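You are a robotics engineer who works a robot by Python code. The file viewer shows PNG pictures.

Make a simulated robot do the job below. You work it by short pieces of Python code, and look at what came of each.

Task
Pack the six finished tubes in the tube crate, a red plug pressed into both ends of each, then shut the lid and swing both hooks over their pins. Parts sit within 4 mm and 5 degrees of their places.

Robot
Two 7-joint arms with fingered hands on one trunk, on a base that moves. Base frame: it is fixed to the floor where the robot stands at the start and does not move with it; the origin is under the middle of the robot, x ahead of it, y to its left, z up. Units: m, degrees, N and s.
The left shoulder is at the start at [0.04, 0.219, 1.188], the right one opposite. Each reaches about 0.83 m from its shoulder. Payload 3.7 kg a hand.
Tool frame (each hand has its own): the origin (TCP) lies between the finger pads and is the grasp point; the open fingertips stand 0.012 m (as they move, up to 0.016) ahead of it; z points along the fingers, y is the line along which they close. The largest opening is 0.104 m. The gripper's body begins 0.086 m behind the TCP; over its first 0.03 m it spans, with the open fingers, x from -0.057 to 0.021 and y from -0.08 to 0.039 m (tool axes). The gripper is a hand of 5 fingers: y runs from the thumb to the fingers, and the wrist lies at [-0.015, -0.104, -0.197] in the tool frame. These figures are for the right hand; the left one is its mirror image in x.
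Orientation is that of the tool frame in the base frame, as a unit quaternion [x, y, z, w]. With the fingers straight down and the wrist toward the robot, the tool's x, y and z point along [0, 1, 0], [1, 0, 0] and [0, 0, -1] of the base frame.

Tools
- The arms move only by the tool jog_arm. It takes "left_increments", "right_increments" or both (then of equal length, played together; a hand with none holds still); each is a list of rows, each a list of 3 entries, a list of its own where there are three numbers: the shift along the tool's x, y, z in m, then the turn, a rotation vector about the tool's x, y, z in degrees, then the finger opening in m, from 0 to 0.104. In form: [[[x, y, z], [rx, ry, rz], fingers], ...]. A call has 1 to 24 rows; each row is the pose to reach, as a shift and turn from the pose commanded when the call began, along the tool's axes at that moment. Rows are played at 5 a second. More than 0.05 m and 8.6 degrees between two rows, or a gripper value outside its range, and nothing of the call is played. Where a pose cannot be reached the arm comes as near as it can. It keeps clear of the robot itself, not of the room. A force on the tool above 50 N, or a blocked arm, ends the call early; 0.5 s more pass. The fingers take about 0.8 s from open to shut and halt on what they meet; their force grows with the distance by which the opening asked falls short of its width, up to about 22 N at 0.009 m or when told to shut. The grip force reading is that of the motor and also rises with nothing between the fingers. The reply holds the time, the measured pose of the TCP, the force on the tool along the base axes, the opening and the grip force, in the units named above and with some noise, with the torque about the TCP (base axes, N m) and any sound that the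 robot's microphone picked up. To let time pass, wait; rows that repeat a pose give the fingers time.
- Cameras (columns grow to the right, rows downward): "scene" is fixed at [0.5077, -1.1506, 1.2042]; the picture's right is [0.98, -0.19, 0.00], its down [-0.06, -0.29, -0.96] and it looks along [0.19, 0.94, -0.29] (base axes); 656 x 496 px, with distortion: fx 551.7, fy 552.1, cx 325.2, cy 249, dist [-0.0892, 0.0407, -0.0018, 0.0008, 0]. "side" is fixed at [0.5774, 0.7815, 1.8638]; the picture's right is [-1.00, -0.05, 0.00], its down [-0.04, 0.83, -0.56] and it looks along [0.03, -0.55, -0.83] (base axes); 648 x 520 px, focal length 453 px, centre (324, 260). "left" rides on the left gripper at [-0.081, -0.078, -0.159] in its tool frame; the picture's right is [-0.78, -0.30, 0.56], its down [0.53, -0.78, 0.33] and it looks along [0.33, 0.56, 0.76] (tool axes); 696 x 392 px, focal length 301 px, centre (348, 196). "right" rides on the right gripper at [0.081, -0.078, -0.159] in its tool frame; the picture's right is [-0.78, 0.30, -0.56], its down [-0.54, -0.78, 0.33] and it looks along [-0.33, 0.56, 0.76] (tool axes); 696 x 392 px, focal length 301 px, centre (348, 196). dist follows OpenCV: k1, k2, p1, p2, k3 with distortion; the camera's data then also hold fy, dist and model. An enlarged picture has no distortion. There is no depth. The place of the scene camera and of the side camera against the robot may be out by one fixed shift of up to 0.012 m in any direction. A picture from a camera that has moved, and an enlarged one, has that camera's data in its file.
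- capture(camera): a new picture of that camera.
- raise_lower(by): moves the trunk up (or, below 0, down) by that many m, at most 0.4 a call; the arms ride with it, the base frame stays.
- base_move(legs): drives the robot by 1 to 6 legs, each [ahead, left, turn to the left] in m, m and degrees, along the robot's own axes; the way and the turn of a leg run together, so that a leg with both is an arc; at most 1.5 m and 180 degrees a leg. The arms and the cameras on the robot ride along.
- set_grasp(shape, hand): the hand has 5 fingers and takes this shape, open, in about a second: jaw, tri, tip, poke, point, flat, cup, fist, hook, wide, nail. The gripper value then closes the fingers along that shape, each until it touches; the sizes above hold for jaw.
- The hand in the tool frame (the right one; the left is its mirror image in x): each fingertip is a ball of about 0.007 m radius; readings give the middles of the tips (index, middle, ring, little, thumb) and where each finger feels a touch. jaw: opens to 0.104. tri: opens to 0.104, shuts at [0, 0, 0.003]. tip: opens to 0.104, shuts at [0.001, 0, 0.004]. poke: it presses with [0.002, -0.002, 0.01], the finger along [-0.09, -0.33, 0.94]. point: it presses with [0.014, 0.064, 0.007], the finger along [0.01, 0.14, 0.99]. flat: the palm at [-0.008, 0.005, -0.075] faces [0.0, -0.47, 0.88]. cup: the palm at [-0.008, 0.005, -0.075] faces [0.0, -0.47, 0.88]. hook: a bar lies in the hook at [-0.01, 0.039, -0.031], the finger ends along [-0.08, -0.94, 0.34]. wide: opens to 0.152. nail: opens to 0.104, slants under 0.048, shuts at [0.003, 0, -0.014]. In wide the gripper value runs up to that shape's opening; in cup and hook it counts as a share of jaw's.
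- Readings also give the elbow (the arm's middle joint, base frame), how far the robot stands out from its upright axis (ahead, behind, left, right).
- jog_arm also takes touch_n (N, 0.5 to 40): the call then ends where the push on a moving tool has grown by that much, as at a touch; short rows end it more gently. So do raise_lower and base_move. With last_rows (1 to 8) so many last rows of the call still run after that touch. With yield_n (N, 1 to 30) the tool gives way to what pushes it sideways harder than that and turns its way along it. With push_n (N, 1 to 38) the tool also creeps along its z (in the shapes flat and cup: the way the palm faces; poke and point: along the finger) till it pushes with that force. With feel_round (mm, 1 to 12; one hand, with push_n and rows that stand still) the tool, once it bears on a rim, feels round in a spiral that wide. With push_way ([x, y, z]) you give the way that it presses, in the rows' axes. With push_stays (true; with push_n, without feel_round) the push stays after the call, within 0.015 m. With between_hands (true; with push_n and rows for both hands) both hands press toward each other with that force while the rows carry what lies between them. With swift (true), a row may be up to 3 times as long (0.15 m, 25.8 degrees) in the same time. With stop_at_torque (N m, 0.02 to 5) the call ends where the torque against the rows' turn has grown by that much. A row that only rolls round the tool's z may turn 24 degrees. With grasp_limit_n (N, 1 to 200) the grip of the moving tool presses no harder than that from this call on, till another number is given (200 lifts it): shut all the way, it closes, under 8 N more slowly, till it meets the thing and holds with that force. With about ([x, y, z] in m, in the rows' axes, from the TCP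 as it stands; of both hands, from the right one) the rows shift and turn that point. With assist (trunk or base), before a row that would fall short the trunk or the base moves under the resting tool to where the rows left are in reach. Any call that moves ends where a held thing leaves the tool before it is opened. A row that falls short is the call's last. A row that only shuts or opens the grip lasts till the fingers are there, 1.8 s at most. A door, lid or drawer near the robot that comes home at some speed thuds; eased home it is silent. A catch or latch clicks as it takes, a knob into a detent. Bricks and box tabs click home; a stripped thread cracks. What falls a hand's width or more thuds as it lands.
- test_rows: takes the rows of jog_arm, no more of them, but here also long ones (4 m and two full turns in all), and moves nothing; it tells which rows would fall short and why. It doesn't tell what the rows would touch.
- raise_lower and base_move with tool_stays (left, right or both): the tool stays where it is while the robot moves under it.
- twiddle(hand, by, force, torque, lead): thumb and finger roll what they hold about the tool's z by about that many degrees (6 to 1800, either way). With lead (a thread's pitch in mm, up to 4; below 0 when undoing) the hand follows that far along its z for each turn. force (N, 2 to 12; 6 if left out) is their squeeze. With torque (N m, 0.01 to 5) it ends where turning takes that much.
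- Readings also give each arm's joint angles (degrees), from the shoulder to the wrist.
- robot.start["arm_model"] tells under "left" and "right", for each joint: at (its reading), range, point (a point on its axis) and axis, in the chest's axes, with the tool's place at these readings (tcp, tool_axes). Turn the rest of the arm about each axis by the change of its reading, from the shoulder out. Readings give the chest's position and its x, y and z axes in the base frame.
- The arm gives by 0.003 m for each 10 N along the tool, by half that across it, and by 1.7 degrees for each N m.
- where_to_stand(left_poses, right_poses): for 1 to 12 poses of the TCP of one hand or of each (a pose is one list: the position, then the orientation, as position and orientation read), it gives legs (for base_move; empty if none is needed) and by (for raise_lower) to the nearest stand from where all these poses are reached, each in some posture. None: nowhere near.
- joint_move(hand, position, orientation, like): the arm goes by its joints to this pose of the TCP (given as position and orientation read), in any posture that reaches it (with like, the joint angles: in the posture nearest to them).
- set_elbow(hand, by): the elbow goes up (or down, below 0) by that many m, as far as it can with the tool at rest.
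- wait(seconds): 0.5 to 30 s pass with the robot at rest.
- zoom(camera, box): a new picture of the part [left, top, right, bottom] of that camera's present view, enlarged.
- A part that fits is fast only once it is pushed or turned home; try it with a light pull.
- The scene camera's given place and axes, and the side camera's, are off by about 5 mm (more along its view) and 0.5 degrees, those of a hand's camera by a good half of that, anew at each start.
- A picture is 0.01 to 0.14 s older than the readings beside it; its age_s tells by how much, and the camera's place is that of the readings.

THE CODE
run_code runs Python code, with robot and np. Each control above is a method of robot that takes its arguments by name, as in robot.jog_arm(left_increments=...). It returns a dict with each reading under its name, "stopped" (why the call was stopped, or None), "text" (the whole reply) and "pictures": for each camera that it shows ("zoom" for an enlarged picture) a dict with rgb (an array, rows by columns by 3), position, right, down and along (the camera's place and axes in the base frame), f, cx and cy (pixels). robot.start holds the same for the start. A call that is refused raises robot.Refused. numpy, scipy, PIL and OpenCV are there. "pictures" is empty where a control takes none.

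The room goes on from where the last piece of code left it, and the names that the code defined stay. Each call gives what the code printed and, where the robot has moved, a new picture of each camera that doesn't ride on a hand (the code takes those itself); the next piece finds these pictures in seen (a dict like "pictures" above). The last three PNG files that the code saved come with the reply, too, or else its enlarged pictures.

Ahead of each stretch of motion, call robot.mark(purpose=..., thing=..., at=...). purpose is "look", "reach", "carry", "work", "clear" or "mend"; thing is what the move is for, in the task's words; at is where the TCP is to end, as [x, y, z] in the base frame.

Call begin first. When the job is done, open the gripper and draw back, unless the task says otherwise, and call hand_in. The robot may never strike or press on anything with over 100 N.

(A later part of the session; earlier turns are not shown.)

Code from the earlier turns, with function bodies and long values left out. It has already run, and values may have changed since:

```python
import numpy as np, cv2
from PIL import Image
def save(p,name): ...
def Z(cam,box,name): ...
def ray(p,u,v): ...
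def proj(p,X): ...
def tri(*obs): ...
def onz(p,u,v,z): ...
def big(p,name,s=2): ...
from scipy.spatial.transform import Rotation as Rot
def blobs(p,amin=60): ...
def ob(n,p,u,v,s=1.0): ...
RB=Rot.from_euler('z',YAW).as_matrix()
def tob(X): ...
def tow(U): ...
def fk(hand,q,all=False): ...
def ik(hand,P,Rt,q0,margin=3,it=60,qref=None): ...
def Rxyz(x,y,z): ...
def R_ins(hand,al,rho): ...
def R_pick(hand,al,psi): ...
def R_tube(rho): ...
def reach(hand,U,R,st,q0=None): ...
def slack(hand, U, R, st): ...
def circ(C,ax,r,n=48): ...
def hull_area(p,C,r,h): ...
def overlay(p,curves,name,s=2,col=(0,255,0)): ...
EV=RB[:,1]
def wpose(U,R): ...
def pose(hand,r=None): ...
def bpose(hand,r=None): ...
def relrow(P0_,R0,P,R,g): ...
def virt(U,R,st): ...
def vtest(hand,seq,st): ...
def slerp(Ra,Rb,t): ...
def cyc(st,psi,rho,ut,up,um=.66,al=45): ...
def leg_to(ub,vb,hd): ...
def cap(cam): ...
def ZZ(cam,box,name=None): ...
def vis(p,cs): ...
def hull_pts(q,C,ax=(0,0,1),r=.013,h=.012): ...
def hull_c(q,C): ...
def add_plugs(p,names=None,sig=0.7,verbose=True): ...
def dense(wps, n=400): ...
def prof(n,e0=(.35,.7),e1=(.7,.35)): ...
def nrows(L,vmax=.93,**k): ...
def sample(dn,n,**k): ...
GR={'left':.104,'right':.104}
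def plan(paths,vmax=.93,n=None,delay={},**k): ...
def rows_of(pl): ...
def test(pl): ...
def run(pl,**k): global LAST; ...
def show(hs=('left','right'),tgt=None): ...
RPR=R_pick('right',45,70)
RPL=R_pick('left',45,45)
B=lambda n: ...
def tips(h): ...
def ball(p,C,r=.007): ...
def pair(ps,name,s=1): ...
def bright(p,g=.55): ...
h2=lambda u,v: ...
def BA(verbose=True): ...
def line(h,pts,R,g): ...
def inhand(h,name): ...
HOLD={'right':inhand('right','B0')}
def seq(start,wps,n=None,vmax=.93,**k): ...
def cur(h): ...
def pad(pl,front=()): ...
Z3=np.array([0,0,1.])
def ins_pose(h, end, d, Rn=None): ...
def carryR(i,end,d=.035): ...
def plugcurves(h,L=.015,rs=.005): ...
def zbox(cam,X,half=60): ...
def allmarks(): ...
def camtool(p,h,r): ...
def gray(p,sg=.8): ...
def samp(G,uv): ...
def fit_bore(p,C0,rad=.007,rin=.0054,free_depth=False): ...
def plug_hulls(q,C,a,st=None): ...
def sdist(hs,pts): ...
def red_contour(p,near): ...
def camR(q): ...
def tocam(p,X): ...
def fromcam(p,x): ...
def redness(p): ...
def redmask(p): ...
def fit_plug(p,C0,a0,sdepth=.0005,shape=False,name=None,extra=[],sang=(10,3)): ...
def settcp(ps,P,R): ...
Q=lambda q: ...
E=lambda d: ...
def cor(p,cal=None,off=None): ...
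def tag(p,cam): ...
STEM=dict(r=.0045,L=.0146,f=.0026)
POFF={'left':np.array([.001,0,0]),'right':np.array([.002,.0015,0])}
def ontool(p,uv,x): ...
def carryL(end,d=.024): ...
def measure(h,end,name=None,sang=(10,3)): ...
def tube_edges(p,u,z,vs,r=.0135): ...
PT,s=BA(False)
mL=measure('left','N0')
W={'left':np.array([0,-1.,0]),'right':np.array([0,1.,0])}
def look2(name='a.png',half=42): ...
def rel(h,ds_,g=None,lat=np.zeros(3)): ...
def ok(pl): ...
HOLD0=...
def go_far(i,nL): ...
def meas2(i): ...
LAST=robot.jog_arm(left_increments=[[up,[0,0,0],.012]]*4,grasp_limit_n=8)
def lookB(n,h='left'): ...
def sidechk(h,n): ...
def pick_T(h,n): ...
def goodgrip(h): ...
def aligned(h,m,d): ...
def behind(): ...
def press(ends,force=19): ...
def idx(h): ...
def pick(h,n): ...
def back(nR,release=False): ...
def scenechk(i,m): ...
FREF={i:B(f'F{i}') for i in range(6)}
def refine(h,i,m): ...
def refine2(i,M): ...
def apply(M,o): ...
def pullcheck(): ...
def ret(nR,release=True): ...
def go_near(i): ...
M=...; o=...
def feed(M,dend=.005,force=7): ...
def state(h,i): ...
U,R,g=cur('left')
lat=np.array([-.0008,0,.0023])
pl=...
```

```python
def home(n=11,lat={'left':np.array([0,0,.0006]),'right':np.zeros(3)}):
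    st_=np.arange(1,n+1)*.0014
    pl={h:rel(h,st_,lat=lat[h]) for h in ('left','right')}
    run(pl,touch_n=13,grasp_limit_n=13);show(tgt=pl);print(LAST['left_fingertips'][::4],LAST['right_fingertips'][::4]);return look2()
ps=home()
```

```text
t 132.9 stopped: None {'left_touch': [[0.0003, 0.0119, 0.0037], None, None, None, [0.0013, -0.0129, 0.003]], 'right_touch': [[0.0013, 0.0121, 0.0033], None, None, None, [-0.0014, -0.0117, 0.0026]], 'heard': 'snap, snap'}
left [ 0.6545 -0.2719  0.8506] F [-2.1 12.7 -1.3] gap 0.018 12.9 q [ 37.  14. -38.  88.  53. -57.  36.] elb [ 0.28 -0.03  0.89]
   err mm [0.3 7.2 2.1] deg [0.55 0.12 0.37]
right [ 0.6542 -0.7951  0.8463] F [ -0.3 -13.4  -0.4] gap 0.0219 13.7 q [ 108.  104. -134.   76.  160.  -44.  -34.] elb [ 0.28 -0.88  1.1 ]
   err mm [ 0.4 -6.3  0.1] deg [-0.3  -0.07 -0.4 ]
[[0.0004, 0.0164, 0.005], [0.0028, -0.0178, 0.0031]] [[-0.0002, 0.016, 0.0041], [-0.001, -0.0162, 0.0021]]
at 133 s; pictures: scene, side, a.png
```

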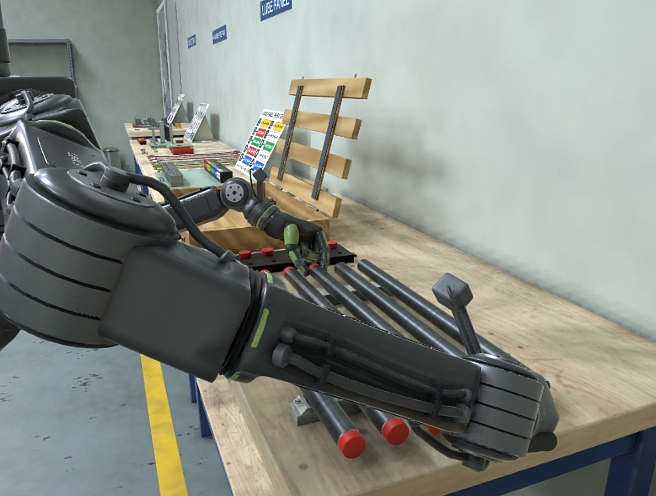

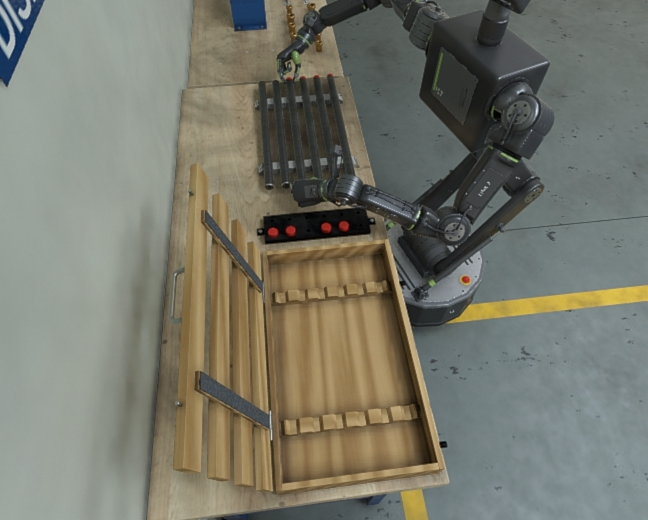

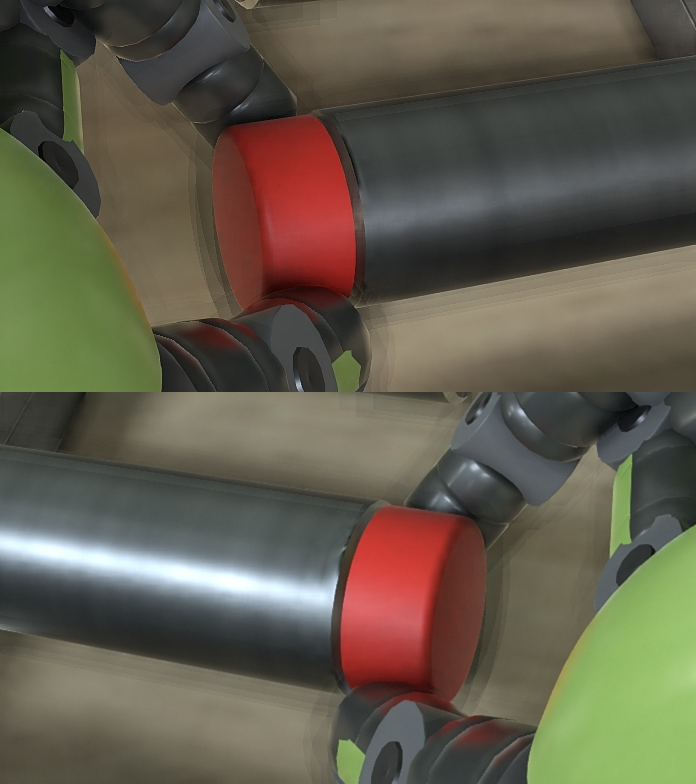

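```python
def pullcheck():
    f=np.mean([abs(tob(LAST[h+'_wrist_force'])[1]) for h in W]);u=f/1700;lat=np.array([0,0,-.0008])
    pl={h:rel(h,[-u*.5,-u,-u-.002,-u-.0035,-u-.0035],lat=lat) for h in ('left','right')}
    run(pl);show();ps=look2('c.png')
    fl,fr=[tob(LAST[h+'_wrist_force'])[1] for h in ('left','right')];print('pull',fl,fr)
    return fr-fl>2.5
if pullcheck() and back('A1',release=True) and pick('right','A1') and go_far(4,'A4'):
    p=ZZ('left',zbox('left',PT['A4'],70));overlay(p,vis(p,allmarks())+[ball(cor(p),c,r) for c,r in zip(tips('left'),(.007,.0083))],'a.png',s=1)
    mR=measure('right','F4','b.png')
```

```text
t 134.0 stopped: None {'left_touch': [[-0.0004, 0.0123, 0.0036], None, None, None, [-0.0007, -0.0125, 0.0031]], 'right_touch': [[0.0006, 0.0119, 0.0032], None, None, None, [0.0028, -0.0118, 0.002]]}
left [ 0.6537 -0.2678  0.8489] F [ 1.8  0.4 -0.5] gap 0.0177 13.1 q [ 37.  14. -38.  88.  55. -57.  35.] elb [ 0.27 -0.03  0.89]
right [ 0.6561 -0.7985  0.8452] F [-0.5  3.  -1.3] gap 0.0219 12.9 q [ 109.  104. -135.   74.  161.  -46.  -36.] elb [ 0.29 -0.88  1.1 ]
pull 0.3988633709706706 3.0283204285470746
22 ['every row is in reach']
t 140.2 stopped: None {}
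left [0.6589 0.0694 0.9886] F [ 0.5 -0.3 -0.1] gap 0.0364 0.1 q [ 61.  47. -46.  96.  55. -59. -41.] elb [0.23 0.12 1.04]
   err mm [-1.1 -0.6 -1.4] deg [-0.34  0.08  0.09]
right [ 0.551  -0.1082  0.8797] F [ 0.5 -0.2 -0.1] gap 0.0377 0.0 q [ 78.  -6. -98.  94.  22. -89.  38.] elb [ 0.52 -0.43  1.07]
   err mm [-0.5  0.5  0.4] deg [ 0.08 -0.01 -0.25]
t 142.5 stopped: None {'right_touch': [[0.0005, 0.0144, 0.0049], None, None, None, [0.0005, -0.0116, 0.0041]]}
right [ 0.5501 -0.1097  0.8495] F [-0.3  0.2  1.8] gap 0.0213 4.3 q [ 70.  -5. -96.  92.  14. -88.  34.] elb [ 0.51 -0.44  1.02]
   err mm [-1.4 -1.1  0.2] deg [ 0.05 -0.11  0.37]
[[0.0007, 0.0176, 0.004], [-0.0004, -0.0183, 0.0032]]
22 ['right hand would fall short: row 21, 22 (row 21: joint 3, 5 at its end (1 is at the shoulder); short by 0.014 m and 1.0 degrees; another posture of the arm reaches the last pose; with assist the robot looks for a place from which the rows are in reach)']
at 143 s; pictures: scene, side, c.png
```

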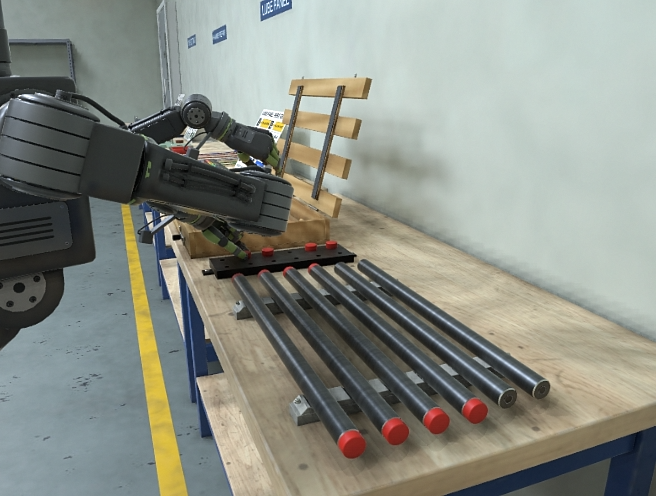

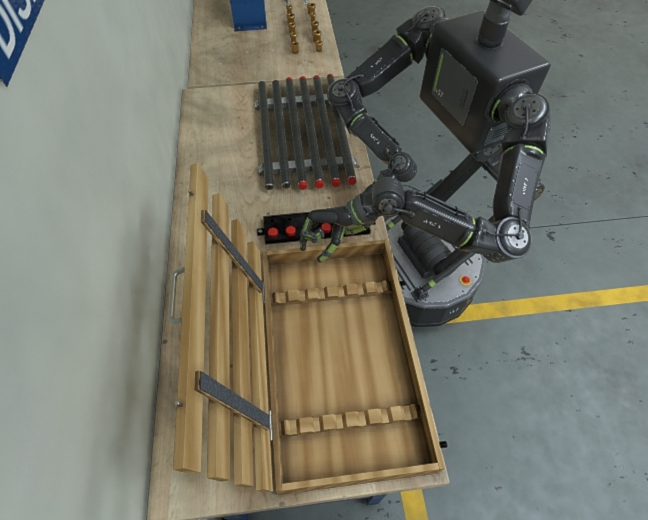

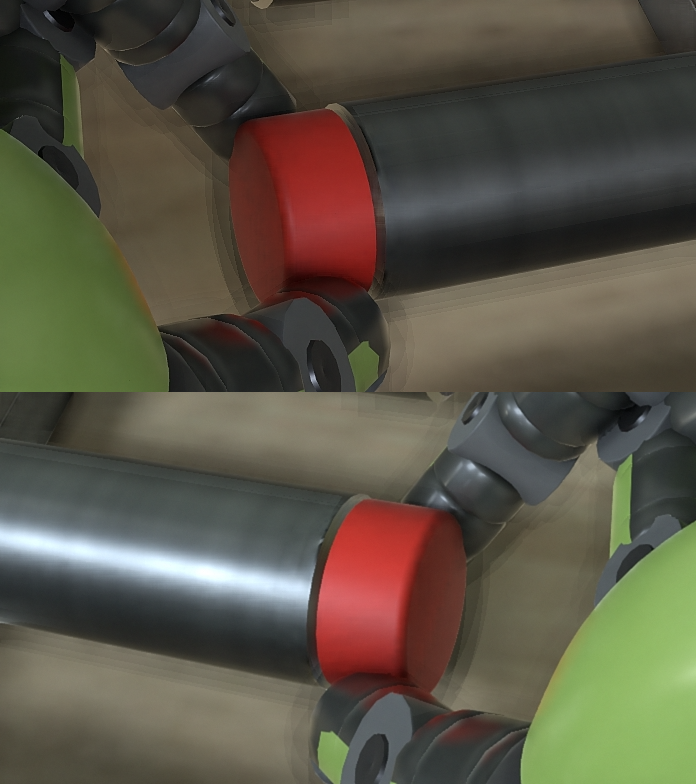

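```python
def carryR2(end,d=.027,um=.66,fr=(.25,.6,.92),rho=0,zm=.94,uo=0):
    U,R,g=cur('right'); pre=[(U+Z3*z,R,g) for z in (.008,.021,.040)]
    T,RT=ins_pose('right',end,d,R_ins('right',45,rho)); ut=T[0]
    w=[([max(um-.05,U[0]+.03),-.33,zm-.005],slerp(R,RT,fr[0]),g),([um,-.55,zm],slerp(R,RT,fr[1]),g),([(um+ut)/2+uo,-.75,min(.92,zm-.01)],slerp(R,RT,fr[2]),g),(T+[0,-.003,.025],RT,g),(T,RT,g)]
    return pre+seq(pre[-1],w,e0=(.6,),vmax=.95)
HOLD['right']=HOLD0['right']
for i in (4,5):
  for rho in (0,-10):
    for um in (.66,.74,.80):
      for fr in ((.25,.6,.92),(.5,.9,1),(.1,.3,.75)):
        sr=carryR2(B(f'F{i}'),um=um,fr=fr,rho=rho);n,t=test({'right':sr});print(i,rho,um,fr,n,t[0][:110].replace('right hand would fall short','SHORT'))
```

```text
4 0 0.66 (0.25, 0.6, 0.92) 22 SHORT: row 21, 22 (row 21: joint 3, 5 at its end (1 is at the shoulder); short by 0.013 
4 0 0.66 (0.5, 0.9, 1) 24 every row is in reach
4 0 0.66 (0.1, 0.3, 0.75) 25 every row is in reach
4 0 0.74 (0.25, 0.6, 0.92) 22 SHORT: row 21, 22 (row 21: joint 3, 5 at its end (1 is at the shoulder); short by 0.016 
4 0 0.74 (0.5, 0.9, 1) 24 every row is in reach
4 0 0.74 (0.1, 0.3, 0.75) 25 SHORT: row 13 (row 13: joint 3, 5 at its end (1 is at the shoulder); short by 0.028 m an
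4 0 0.8 (0.25, 0.6, 0.92) 24 every row is in reach
4 0 0.8 (0.5, 0.9, 1) 25 every row is in reach
4 0 0.8 (0.1, 0.3, 0.75) 26 every row is in reach
4 -10 0.66 (0.25, 0.6, 0.92) 22 every row is in reach
4 -10 0.66 (0.5, 0.9, 1) 25 every row is in reach
4 -10 0.66 (0.1, 0.3, 0.75) 25 every row is in reach
4 -10 0.74 (0.25, 0.6, 0.92) 23 every row is in reach
4 -10 0.74 (0.5, 0.9, 1) 25 every row is in reach
4 -10 0.74 (0.1, 0.3, 0.75) 26 every row is in reach
4 -10 0.8 (0.25, 0.6, 0.92) 24 every row is in reach
4 -10 0.8 (0.5, 0.9, 1) 25 every row is in reach
4 -10 0.8 (0.1, 0.3, 0.75) 27 every row is in reach
5 0 0.66 (0.25, 0.6, 0.92) 22 every row is in reach
5 0 0.66 (0.5, 0.9, 1) 24 every row is in reach
5 0 0.66 (0.1, 0.3, 0.75) 25 every row is in reach
5 0 0.74 (0.25, 0.6, 0.92) 22 every row is in reach
5 0 0.74 (0.5, 0.9, 1) 24 every row is in reach
5 0 0.74 (0.1, 0.3, 0.75) 25 every row is in reach
5 0 0.8 (0.25, 0.6, 0.92) 23 every row is in reach
5 0 0.8 (0.5, 0.9, 1) 24 every row is in reach
5 0 0.8 (0.1, 0.3, 0.75) 26 every row is in reach
5 -10 0.66 (0.25, 0.6, 0.92) 22 every row is in reach
5 -10 0.66 (0.5, 0.9, 1) 25 every row is in reach
5 -10 0.66 (0.1, 0.3, 0.75) 25 every row is in reach
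5 -10 0.74 (0.25, 0.6, 0.92) 23 every row is in reach
5 -10 0.74 (0.5, 0.9, 1) 25 every row is in reach
5 -10 0.74 (0.1, 0.3, 0.75) 26 every row is in reach
5 -10 0.8 (0.25, 0.6, 0.92) 24 every row is in reach
5 -10 0.8 (0.5, 0.9, 1) 25 every row is in reach
5 -10 0.8 (0.1, 0.3, 0.75) 27 every row is in reach
at 143 s; pictures: scene, side
```

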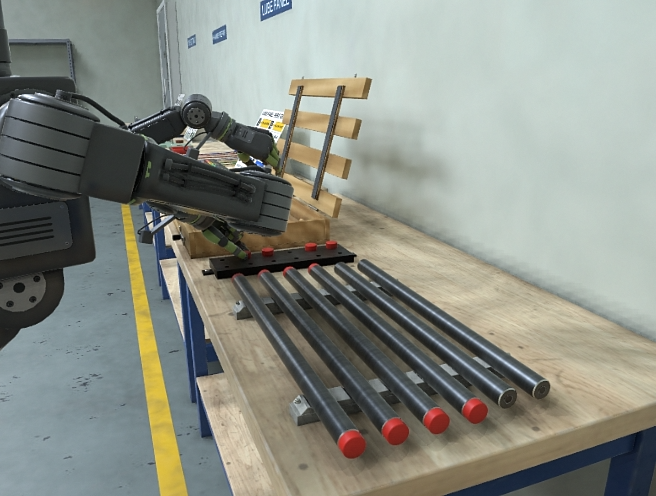

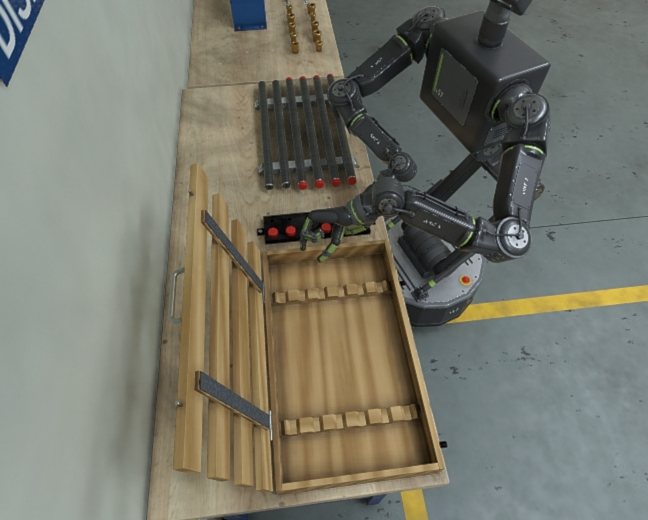

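```python
FR=(.42,.82,.98);UM=.72
def full_ok(i,rho,nR):
    sr=carryR2(B(f'F{i}'),um=UM,fr=FR,rho=rho);T,RT,g=sr[-1]
    s_=sr[2::2]+[sr[-1],(T+[.006,0,-.006],RT,g),(T+[-.004,.042,.004],RT,g)]+sr[::-1][3:-3:3]+[(pick_T('right',nR),RPR,g)]
    return len(sr),len(s_),test({'right':s_})[1]
for rho in (0,-6): print(rho,full_ok(4,rho,'A2'),full_ok(5,rho,'A2'))
def go_far(i,nL,rho=0):
    HOLD['right']=HOLD0['right']
    sr=carryR2(B(f'F{i}'),um=UM,fr=FR,rho=rho)
    TL=pick_T('left',nL)+Z3*.028
    sl=seq(cur('left'),[(TL+[0,.03,.04],RPL,.035),(TL,RPL,.035)],n=11)
    pl=pad({'right':sr,'left':sl},front=('left',))
    if not ok(pl) or len(sr)>24: return False
    robot.mark(purpose='carry',thing='red plug',at=list(tow(sr[-1][0])))
    run(pl);show(tgt=pl);return LAST['stopped'] is None
if full_ok(4,-6,'A2')[2]==['every row is in reach'] and go_far(4,'A4',rho=-6):
    p=ZZ('left',zbox('left',PT['A4'],70));overlay(p,vis(p,allmarks())+[ball(cor(p),c,r) for c,r in zip(tips('left'),(.007,.0083))],'a.png',s=1)
    mR=measure('right','F4','b.png')
```

```text
0 (23, 21, ['every row is in reach']) (23, 21, ['every row is in reach'])
-6 (23, 21, ['every row is in reach']) (23, 21, ['every row is in reach'])
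23 ['every row is in reach']
t 148.4 stopped: None {'right_touch': [[0.0005, 0.0124, 0.0031], None, None, None, [0.0003, -0.0115, 0.0038]]}
left [ 0.703  -0.1115  0.8772] F [ 0.4  0.1 -0.2] gap 0.0364 0.2 q [ 52.  24. -57.  94.  23. -60. -19.] elb [0.3  0.03 0.96]
   err mm [ 0.8 -0.8 -0.5] deg [0.28 0.   0.2 ]
right [ 0.7042 -0.8274  0.8498] F [ 0.1 -0.3 -0.5] gap 0.0214 5.2 q [ 28.  86. -57.  52. 164. -57. -32.] elb [ 0.37 -0.86  1.11]
   err mm [-1.   0.4  1.6] deg [-0.17  0.51 -0.03]
right bore [ 0.7029 -0.7868  0.8463] 0.0054 0.5 head [ 0.7028 -0.8226  0.8471] axis [-0.0132  0.9999 -0.0105] tip-bore mm [ -0.4 -15.1   0.6] {'inl': 0.83, 'rms': 0.56, 'x': array([-1.3 , -0.94,  0.22,  0.88, -0.16])}
at 148 s; pictures: scene, side, a.png, b.png
```

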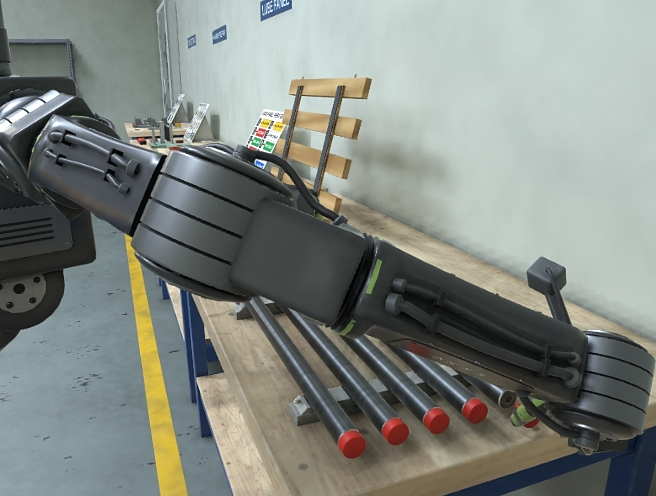

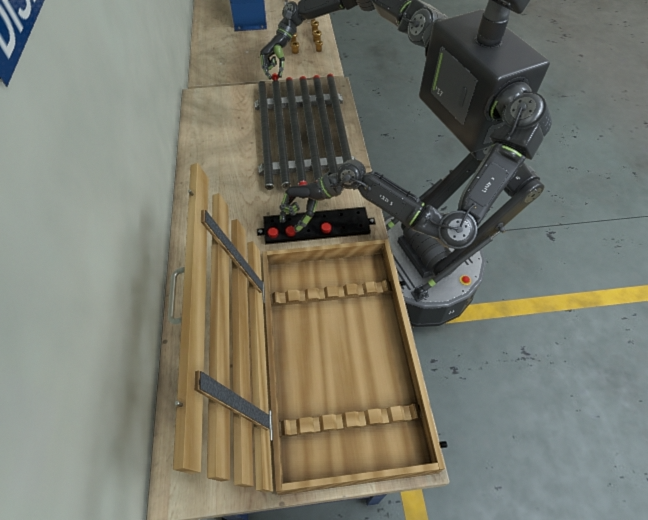

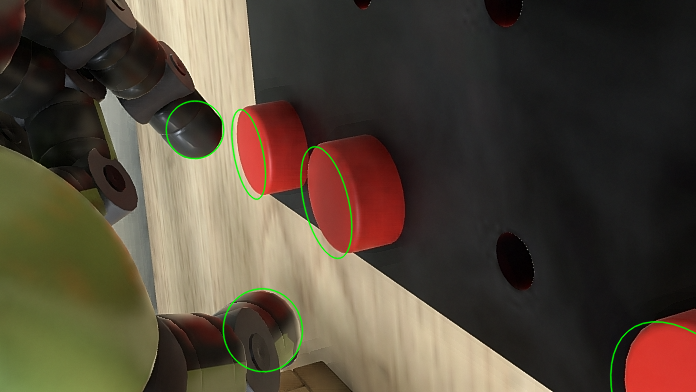

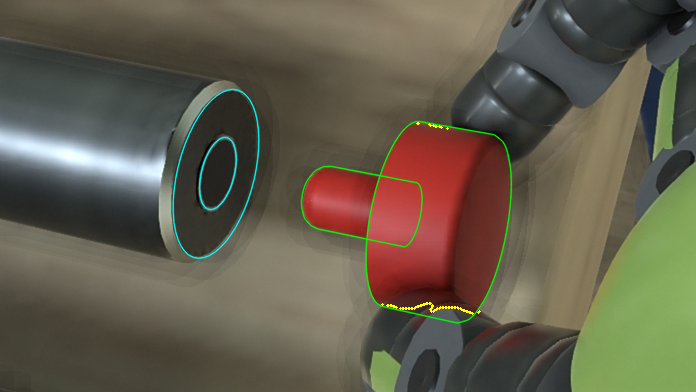

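```python
M3=M
POFF['left']=np.array([.0030,.0004,0])
if pick('left','A4') and go_near(4):
    M=meas2(4)
    print(proj(cor(cap('right')),PT['N4']))
    q=ZZ('right',zbox('right',PT['N4'],33));m=M['left'];overlay(q,[circ(tow(m['C']+m['a']*t),tow(m['a']),.013) for t in(-.006,.006)]+[circ(tow([.702,-.2805,.848]),EV,.0133)],'b.png',s=2)
    ZZ('scene',zbox('scene',PT['N4'],42),'c.png')
```

```text
t 150.6 stopped: None {'left_touch': [[-0.0008, 0.0134, 0.0037], None, None, None, [0.0001, -0.0124, 0.0032]], 'right_touch': [[0.0007, 0.0117, 0.0046], None, None, None, [-0.0003, -0.0119, 0.0033]]}
left [ 0.7016 -0.1103  0.849 ] F [ 0.2 -0.2  0.3] gap 0.0216 11.0 q [ 50.  24. -57.  92.  20. -56. -19.] elb [0.29 0.03 0.95]
   err mm [-1.3  1.  -0.7] deg [0.28 0.   0.2 ]
[[-0.001, 0.017, 0.0037], [0.0, -0.0171, 0.003]]
17 ['every row is in reach']
t 154.3 stopped: None {'left_touch': [[-0.0006, 0.0133, 0.0042], None, None, None, [-0.0007, -0.0109, 0.003]], 'right_touch': [[0.0008, 0.0115, 0.0039], None, None, None, [0.0006, -0.0116, 0.0036]]}
left [ 0.7042 -0.2427  0.851 ] F [-0.5 -0.5 -0.7] gap 0.0213 11.4 q [ 44.   8. -32.  70.  61. -59.  20.] elb [ 0.32 -0.05  0.92]
   err mm [0.6 0.5 1.7] deg [-0.01  0.2  -0.16]
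right [ 0.7043 -0.827   0.8494] F [ 0.4  0.6 -0.5] gap 0.0214 4.8 q [ 28.  86. -57.  52. 164. -57. -32.] elb [ 0.37 -0.87  1.11]
left bore [ 0.7026 -0.2783  0.8485] 0.0053 0.49 head [ 0.7042 -0.2492  0.8506] axis [-0.011  -0.9999  0.0048] tip-bore mm [1.4 8.4 2.2] {'inl': 0.76, 'rms': 0.38, 'x': array([-1.32,  0.53,  0.14, -0.32,  0.43])}
right bore [ 0.703  -0.7871  0.8463] 0.0053 0.5 head [ 0.7029 -0.8222  0.8468] axis [-0.0137  0.9998 -0.0111] tip-bore mm [ -0.4 -14.5   0.2] {'inl': 0.83, 'rms': 0.55, 'x': array([-1.31, -0.93,  0.21,  0.92, -0.18])}
[-88.6163 155.5182]
Traceback (most recent call last):
  File "code77", line 7, in <module>
    q=ZZ('right',zbox('right',PT['N4'],33));m=M['left'];overlay(q,[circ(tow(m['C']+m['a']*t),tow(m['a']),.013) for t in(-.006,.006)]+[circ(tow([.702,-.2805,.848]),EV,.0133)],'b.png',s=2)
  File "code19", line 14, in ZZ
    p=tag(robot.zoom(camera=cam,box=[int(round(b)) for b in box])['pictures']['zoom'],cam)
          ~~~~~~~~~~^^^^^^^^^^^^^^^^^^^^^^^^^^^^^^^^^^^^^^^^^^^^^
Refused: -30 is not a number from 0 to 696
at 154 s; pictures: scene, side, a.png
```

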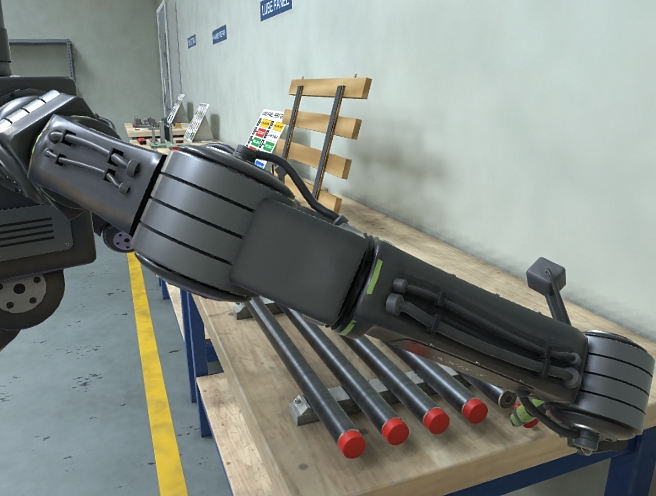

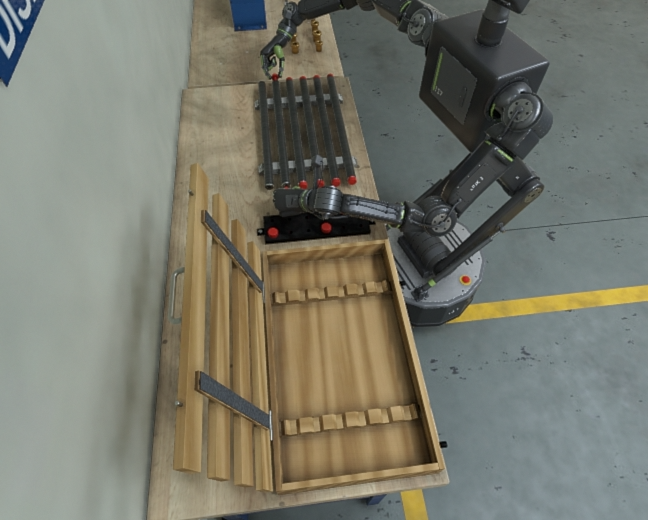

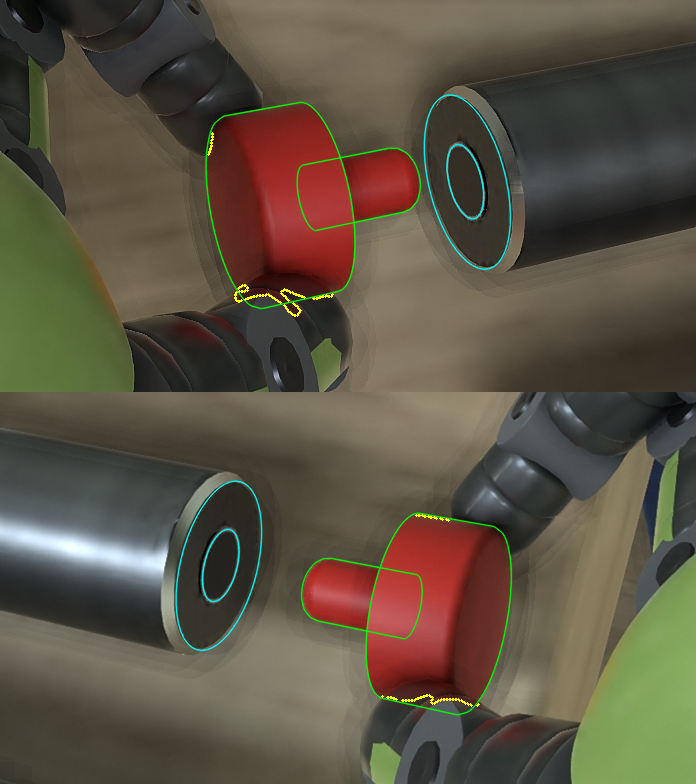

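```python
def pitch_z(h,i,j):
    e='N' if h=='left' else 'F';rays=[]
    for k in (i,j):
        p=ZZ(h,zbox(h,PT[e+str(k)],33));c,r_,s_=fit_bore(p,PT[e+str(k)],rad=.005);rays.append(tob(c))
    o=tob(cor(p)['position'])
    for z in (.844,.846,.848,.850):
        X=[o+(c-o)*(z-o[2])/(c[2]-o[2]) for c in rays];print(z,X[0],round((X[1]-X[0])[0]*1000,2))
pitch_z('left',4,5)
def halfw(m,h):
    p=m['p'];q=cor(p);G=gray(p,.8);out=[]
    for dv in (.006,.010,.014,.018):
        C=tow(m['bore']+W[h]*dv);w=C-q['position'];n=np.cross(w,EV);n/=np.linalg.norm(n);e=[]
        for sg in (-1,1):
            ts=sg*np.arange(.011,.0155,.00002);g=np.mean([samp(G,proj(q,C+EV*d_+np.outer(ts,n))) for d_ in np.linspace(-.002,.002,9)],0);gr=np.clip(np.gradient(g),0,None)**3;e.append((ts*gr).sum()/gr.sum())
        out.append((e[1]-e[0])/2)
    return np.round(np.array(out)*1000,3),round(np.linalg.norm(tow(m['bore'])-q['position']),4),round(fit_bore(p,tow(m['bore']),rad=.001)[1]*1000,3)
for nm,m in (('t0',mL),('t3',M3['left']),('t4',M['left'])): print(nm,halfw(m,'left'),m['hold'][0],m['p']['tcp'][0][2])
o={'right':refine('right',4,M['right'])};Image.fromarray(o['right'][2]).save('b.png')
```

```text
0.844 [ 0.7046 -0.2807  0.844 ] 51.37
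0.846 [ 0.7037 -0.2796  0.846 ] 50.79
0.848 [ 0.7029 -0.2786  0.848 ] 50.2
0.85 [ 0.702  -0.2775  0.85  ] 49.61
t0 (array([13.45 , 13.332, 13.348, 13.319]), np.float64(0.2045), np.float64(5.317)) [-0.0009 -0.0004  0.0062] 0.8492
t3 (array([13.389, 13.359, 13.356, 13.33 ]), np.float64(0.2033), np.float64(5.309)) [-0.0044 -0.0021  0.0017] 0.8478
t4 (array([13.446, 13.384, 13.378, 13.378]), np.float64(0.2063), np.float64(5.312)) [-0.0042  0.0001  0.0049] 0.851
right depth shift mm [ 0.2  0.2 -0.7] miss 0.7 0.72 -> tip-bore [ -0.1 -14.2  -0.5]
at 154 s; pictures: b.png
```

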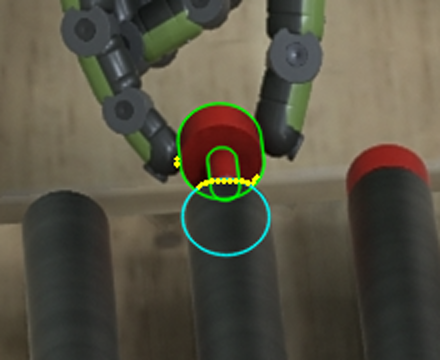

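```python
o['left']=(np.array([.0004,-.0003,-.0009]),0,None);apply(M,o);ps=feed(M)
```

```text
10 ['every row is in reach']
t 157.1 stopped: stopped in row 10 (left hand): the force on the tool changed by as much as was asked; the commanded pose now lies on the row's line, as far along as the tool got {'left_touch': [[-0.0007, 0.0134, 0.004], None, None, None, [-0.0001, -0.0111, 0.0033]], 'right_touch': [[0.0, 0.012, 0.0044], None, None, None, [-0.0014, -0.0133, 0.003]]}
left [ 0.7023 -0.2536  0.8504] F [-0.5  3.7 -0.2] gap 0.0223 12.8 q [ 44.   9. -36.  74.  59. -56.  27.] elb [ 0.31 -0.05  0.92]
   err mm [0.4 6.9 0.6] deg [ 0.28 -0.09 -0.6 ]
right [ 0.706  -0.8067  0.852 ] F [-2.9 -0.8 -1. ] gap 0.0191 9.7 q [ 18.  88. -47.  59. 165. -52. -31.] elb [ 0.36 -0.87  1.12]
   err mm [ 1.9 -3.5  2.2] deg [ 0.32 -0.5   0.22]
[[-0.0007, 0.016, 0.0043], [0.0, -0.0171, 0.003]] [[-0.0003, 0.016, 0.0042], [-0.0005, -0.0182, 0.0033]]
at 157 s; pictures: scene, side, a.png
```

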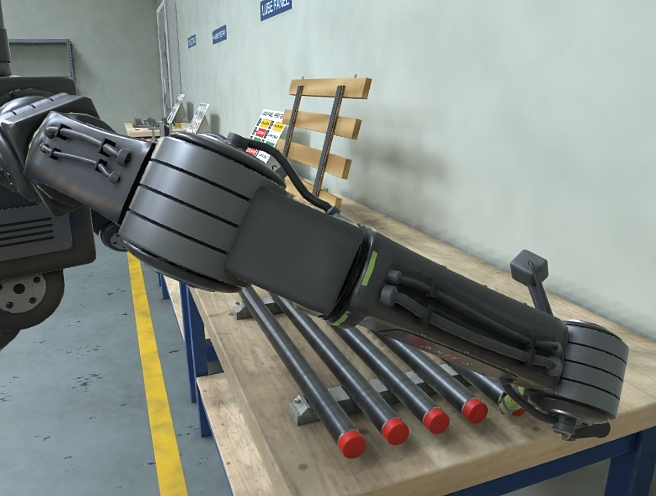

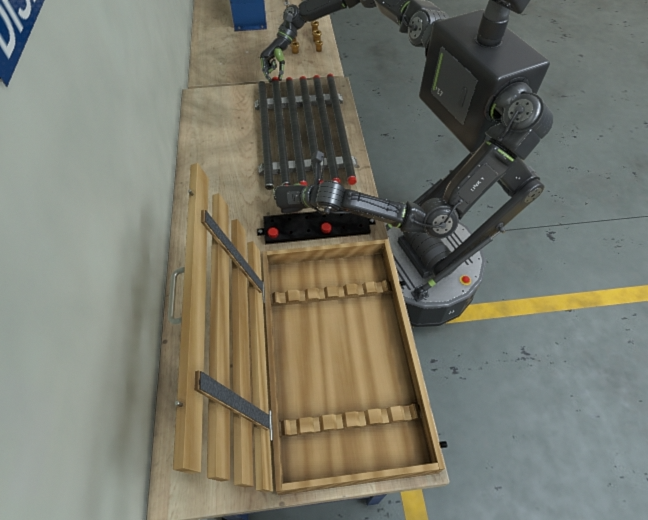

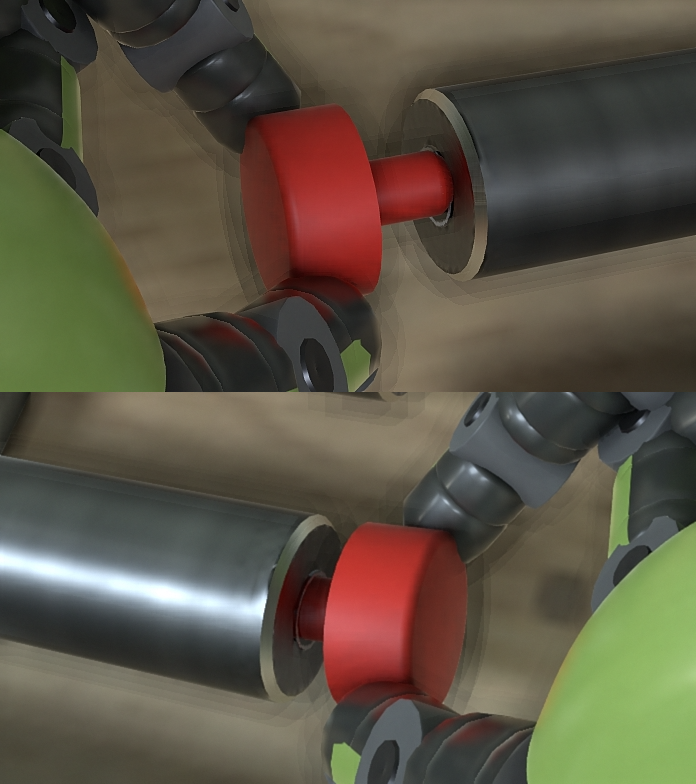

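```python
def state(h,i):
    P,R=pose(h);c,s_=M[h]['hold']
    p=ZZ(h,zbox(h,P+tow(W[h])*.018,33))
    Cb,rb,sc=fit_bore(p,tow(M[h]['bore']),rad=.004)
    o_=cor(p)['position'];Cb=o_+(Cb-o_)*(M[h]['bore'][2]-o_[2])/(Cb[2]-o_[2])
    C,a,info=fit_plug(p,P+R@c,R@s_,sdepth=.0003,name='a.png',extra=[circ(Cb,EV,rb),circ(Cb,EV,.0125)],sang=(10,10))
    print(h,'bore',tob(Cb),round(rb,4),round(sc,2),'head',tob(C),'axis',tob(a),'tip-bore',(tob(C+a*(.006+STEM['L'])-Cb)*1000).round(1),'head-bore',(tob(C-Cb)*1000).round(1),info)
    return np.array(Image.open('a.png'))
pair([state('left',4),state('right',4)],'a.png');im=Image.open('a.png');im.resize((im.width*3//2,im.height*3//2),Image.LANCZOS).save('a.png')
```

```text
left bore [ 0.7027 -0.2791  0.8485] 0.0055 0.12 head [ 0.7029 -0.2601  0.8491] axis [-0.0136 -0.9996  0.0248] tip-bore [-0.1 -1.6  1.1] head-bore [ 0.2 19.   0.6] {'inl': 0.63, 'rms': 0.46, 'x': array([ 0.16, -0.12, -0.14, -1.26,  2.33])}
right bore [ 0.7036 -0.7886  0.8463] 0.0054 0.1 head [ 0.7043 -0.8021  0.8482] axis [-0.0516  0.9976 -0.046 ] tip-bore [-0.4  7.   0.9] head-bore [  0.6 -13.5   1.8] {'inl': 0.58, 'rms': 0.6, 'x': array([-0.39, -0.89,  0.12,  3.4 , -1.68])}
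at 157 s; pictures: a.png
```

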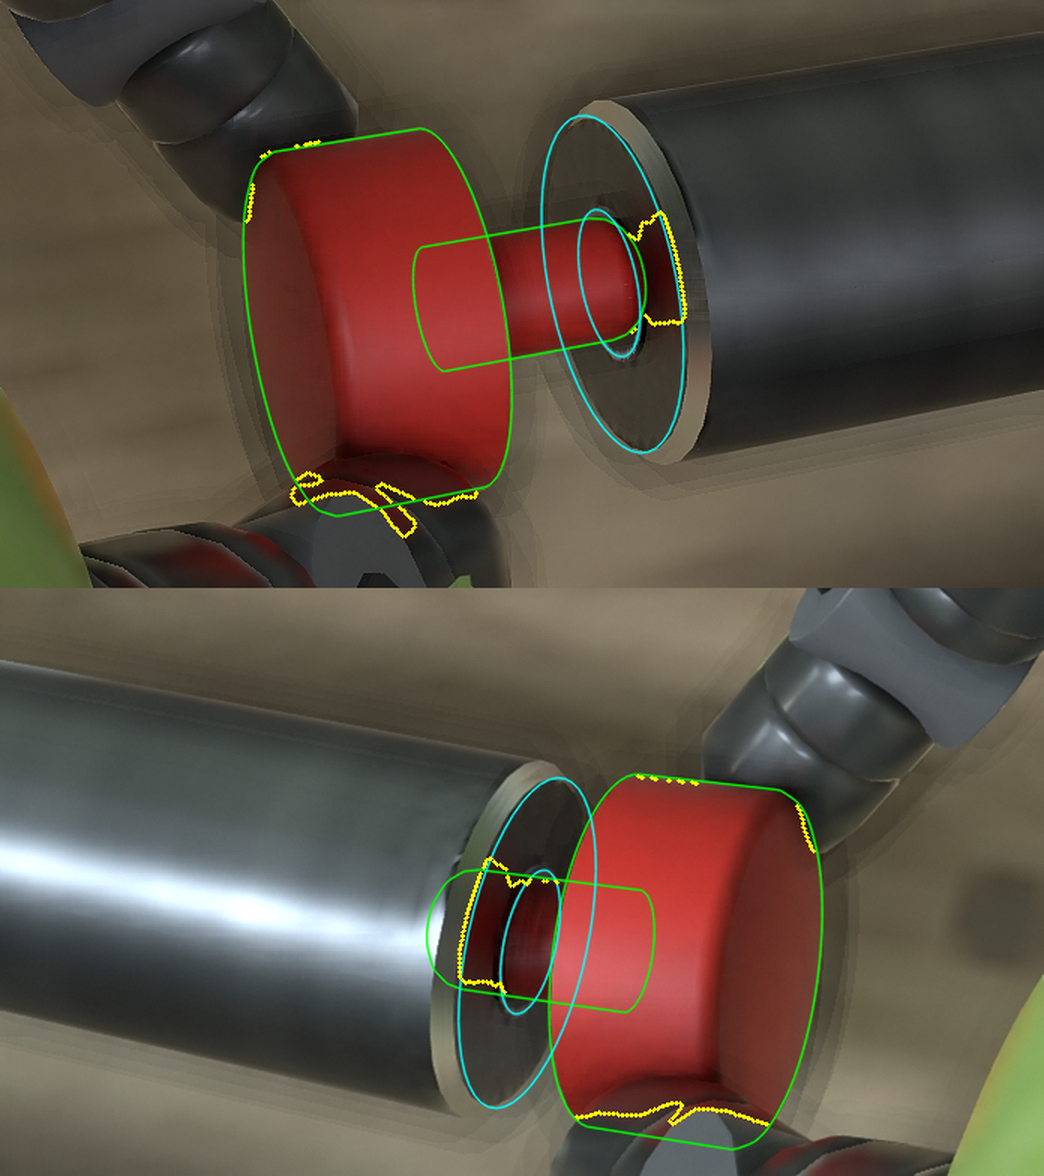

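```python
U,R,g=cur('left');lat=np.array([0,0,-.0018])
pl={'left':[(U+lat*.5-W['left']*.002,R,g),(U+lat-W['left']*.002,R,g)]+[(U+lat*(1-.04*k)+W['left']*d,R,g) for k,d in enumerate((0,.0015,.003,.0045,.006,.0075))],'right':rel('right',[0,0,0,.0005,.001,.002,.003,.004],lat=np.array([-.0015,0,-.0016]))}
run(pl,touch_n=6);show(tgt=pl);print(LAST['left_fingertips'][::4],LAST['right_fingertips'][::4]);ps=look2()
```

```text
t 158.3 stopped: stopped in row 3 (right hand): the force on the tool changed by as much as was asked; the commanded pose now lies on the row's line, as far along as the tool got {'left_touch': [[-0.0012, 0.0127, 0.0037], None, None, None, [-0.0022, -0.0109, 0.0031]], 'right_touch': [[0.0007, 0.0114, 0.0033], None, None, None, [0.0009, -0.0118, 0.0028]]}
left [ 0.7028 -0.2536  0.8466] F [ 0.4 -0.2  0.1] gap 0.0206 13.3 q [ 44.   9. -36.  73.  59. -56.  26.] elb [ 0.31 -0.05  0.92]
   err mm [ 0.5  7.5 -2.4] deg [-0.23  0.33  0.13]
right [ 0.7039 -0.8077  0.847 ] F [-0.2 -0.1  2.5] gap 0.0204 5.4 q [ -4.  87. -25.  59. 164. -52. -30.] elb [ 0.36 -0.87  1.11]
   err mm [-0.6 -5.1 -3.4] deg [ 0.06  0.11 -0.48]
[[0.0001, 0.0171, 0.0036], [-0.0034, -0.0169, 0.0018]] [[0.0003, 0.0161, 0.0039], [0.0011, -0.018, 0.003]]
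at 158 s; pictures: scene, side, a.png
```

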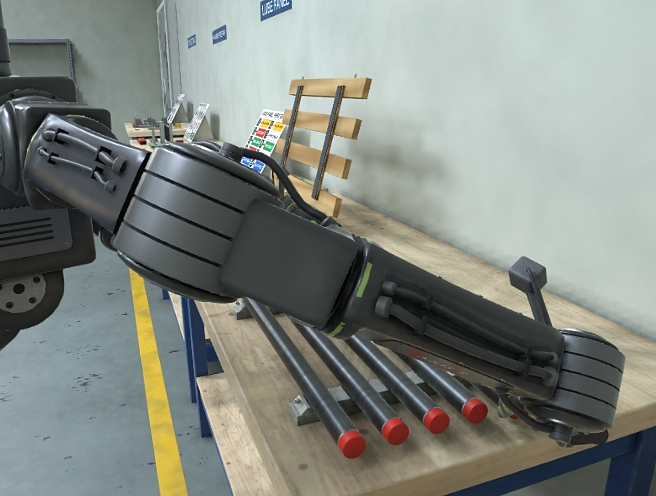

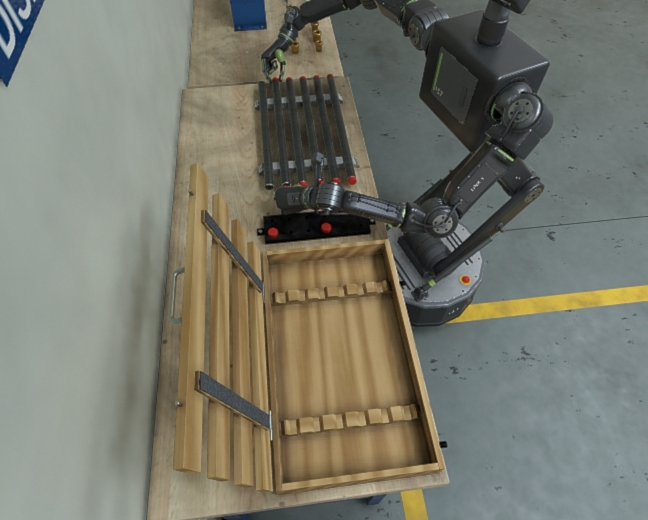

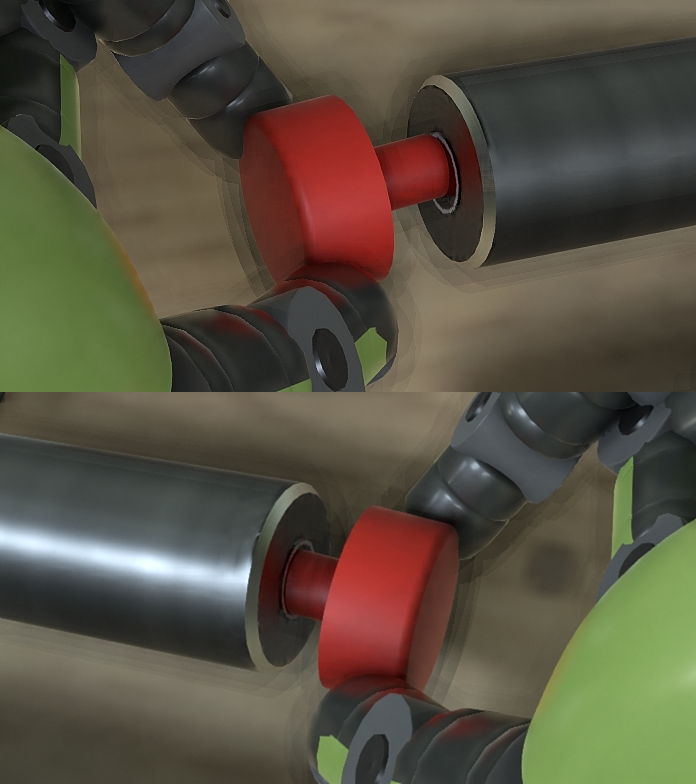

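```python
pair([state('left',4),state('right',4)],'a.png')
qq=np.array(LAST['right_joint angles']);p_,R_,pts,axs=fk('right',qq,True)
J=np.r_[np.cross(axs,p_-pts).T,axs.T];N=np.linalg.svd(J)[2][-1];N=N/np.abs(N).max();print('null',N.round(2),'elbow move',(fk('right',qq+N*5,True)[2][3]-pts[3]))
Rh=np.array(LAST['chest axes']).T
for rho in (-10,10):
    U,R=bpose('right');Rn=Rot.from_rotvec([0,-np.radians(rho),0]).as_matrix()@R
    print(rho,ik('right',p_,Rh.T@RB@Rn,qq,margin=-10)[0].round(0))
```

```text
left bore [ 0.7032 -0.2792  0.8485] 0.0054 0.18 head [ 0.704  -0.2609  0.8458] axis [ 0.0884 -0.9959  0.0175] tip-bore [ 2.6 -2.3 -2.3] head-bore [ 0.8 18.3 -2.7] {'inl': 0.72, 'rms': 0.37, 'x': array([-0.54,  0.81, -0.11,  3.69, -0.62])}
right bore [ 0.704  -0.788   0.8463] 0.0054 0.1 head [ 0.7035 -0.8018  0.8441] axis [0.0252 0.9931 0.1145] tip-bore [0.  6.7 0.1] head-bore [ -0.5 -13.8  -2.3] {'inl': 0.64, 'rms': 0.6, 'x': array([ 0.67,  0.9 ,  0.1 , -3.3 ,  5.73])}
null [-0.83 -0.08  1.    0.   -0.24 -0.03  0.12] elbow move [-0.0013  0.0001 -0.0019]
-10 [ 12.  81. -25.  53. 137. -64. -11.]
10 [-42.  84.  13.  63. 172. -47. -44.]
at 158 s; pictures: a.png
```

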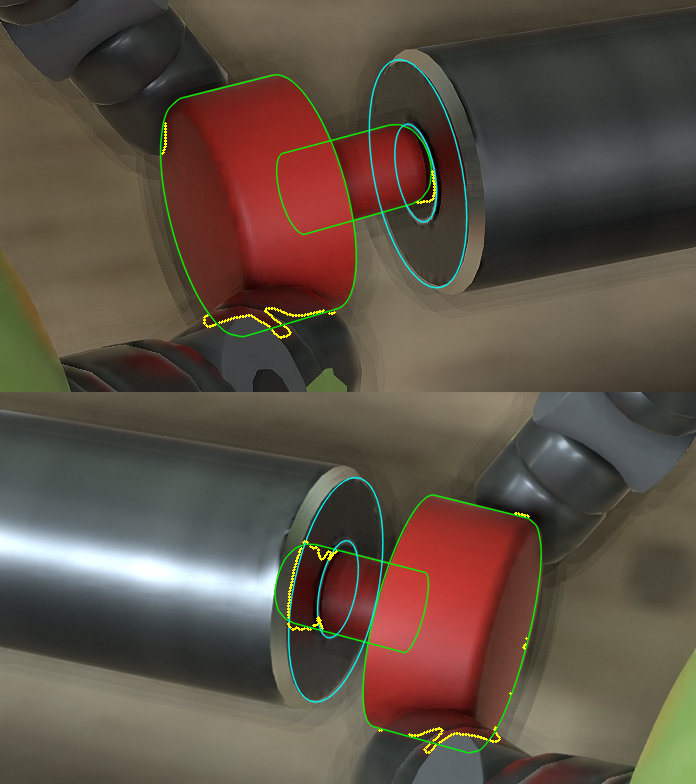

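```python
def about(h,rv,shift):
    U,R,g=cur(h);c=M[h]['hold'][0];Rr=Rot.from_rotvec(np.radians(rv)).as_matrix();return (U+R@c-Rr@R@c+shift,Rr@R,g)
dl=[-.0005,-.0005,.0005,.002,.0035,.005,.0065,.008,.0095];dr=[0,0,0,0,.0005,.001,.002,.003,.004]
pl={'left':[about('left',[0,0,-3*min(1,(k+1)/2)],np.array([-.0005,0,.0003+.0001*k])+W['left']*d) for k,d in enumerate(dl)],
    'right':[about('right',[0,5*min(1,(k+1)/4),0],np.array([0,0,.0016*min(1,(k+1)/2)])+W['right']*d) for k,d in enumerate(dr)]}
if ok(pl):
    run(pl,touch_n=7,grasp_limit_n=12);show(tgt=pl);print(LAST['left_fingertips'][::4],LAST['right_fingertips'][::4]);ps=look2()
```

```text
9 ['every row is in reach']
t 160.6 stopped: None {'left_touch': [[0.0007, 0.0131, 0.0035], None, None, None, [0.0, -0.0116, 0.0034]], 'right_touch': [[0.0, 0.0132, 0.0039], None, None, None, [-0.0017, -0.0121, 0.0029]]}
left [ 0.702  -0.2621  0.8499] F [ 2.4  2.4 -1.8] gap 0.0206 12.3 q [ 45.   8. -36.  71.  62. -57.  22.] elb [ 0.32 -0.05  0.93]
   err mm [-0.6  1.   2.2] deg [-0.11 -0.09  0.23]
right [ 0.7042 -0.8061  0.8473] F [-1.7 -5.4  2. ] gap 0.0211 12.6 q [  2.  85. -25.  58. 152. -55. -20.] elb [ 0.36 -0.86  1.1 ]
   err mm [-0.  -2.4 -1.2] deg [-0.02 -0.45 -0.27]
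[[-0.0002, 0.0181, 0.0042], [0.0, -0.0173, 0.0024]] [[0.0003, 0.0161, 0.0039], [-0.0016, -0.0166, 0.0035]]
at 161 s; pictures: scene, side, a.png
```

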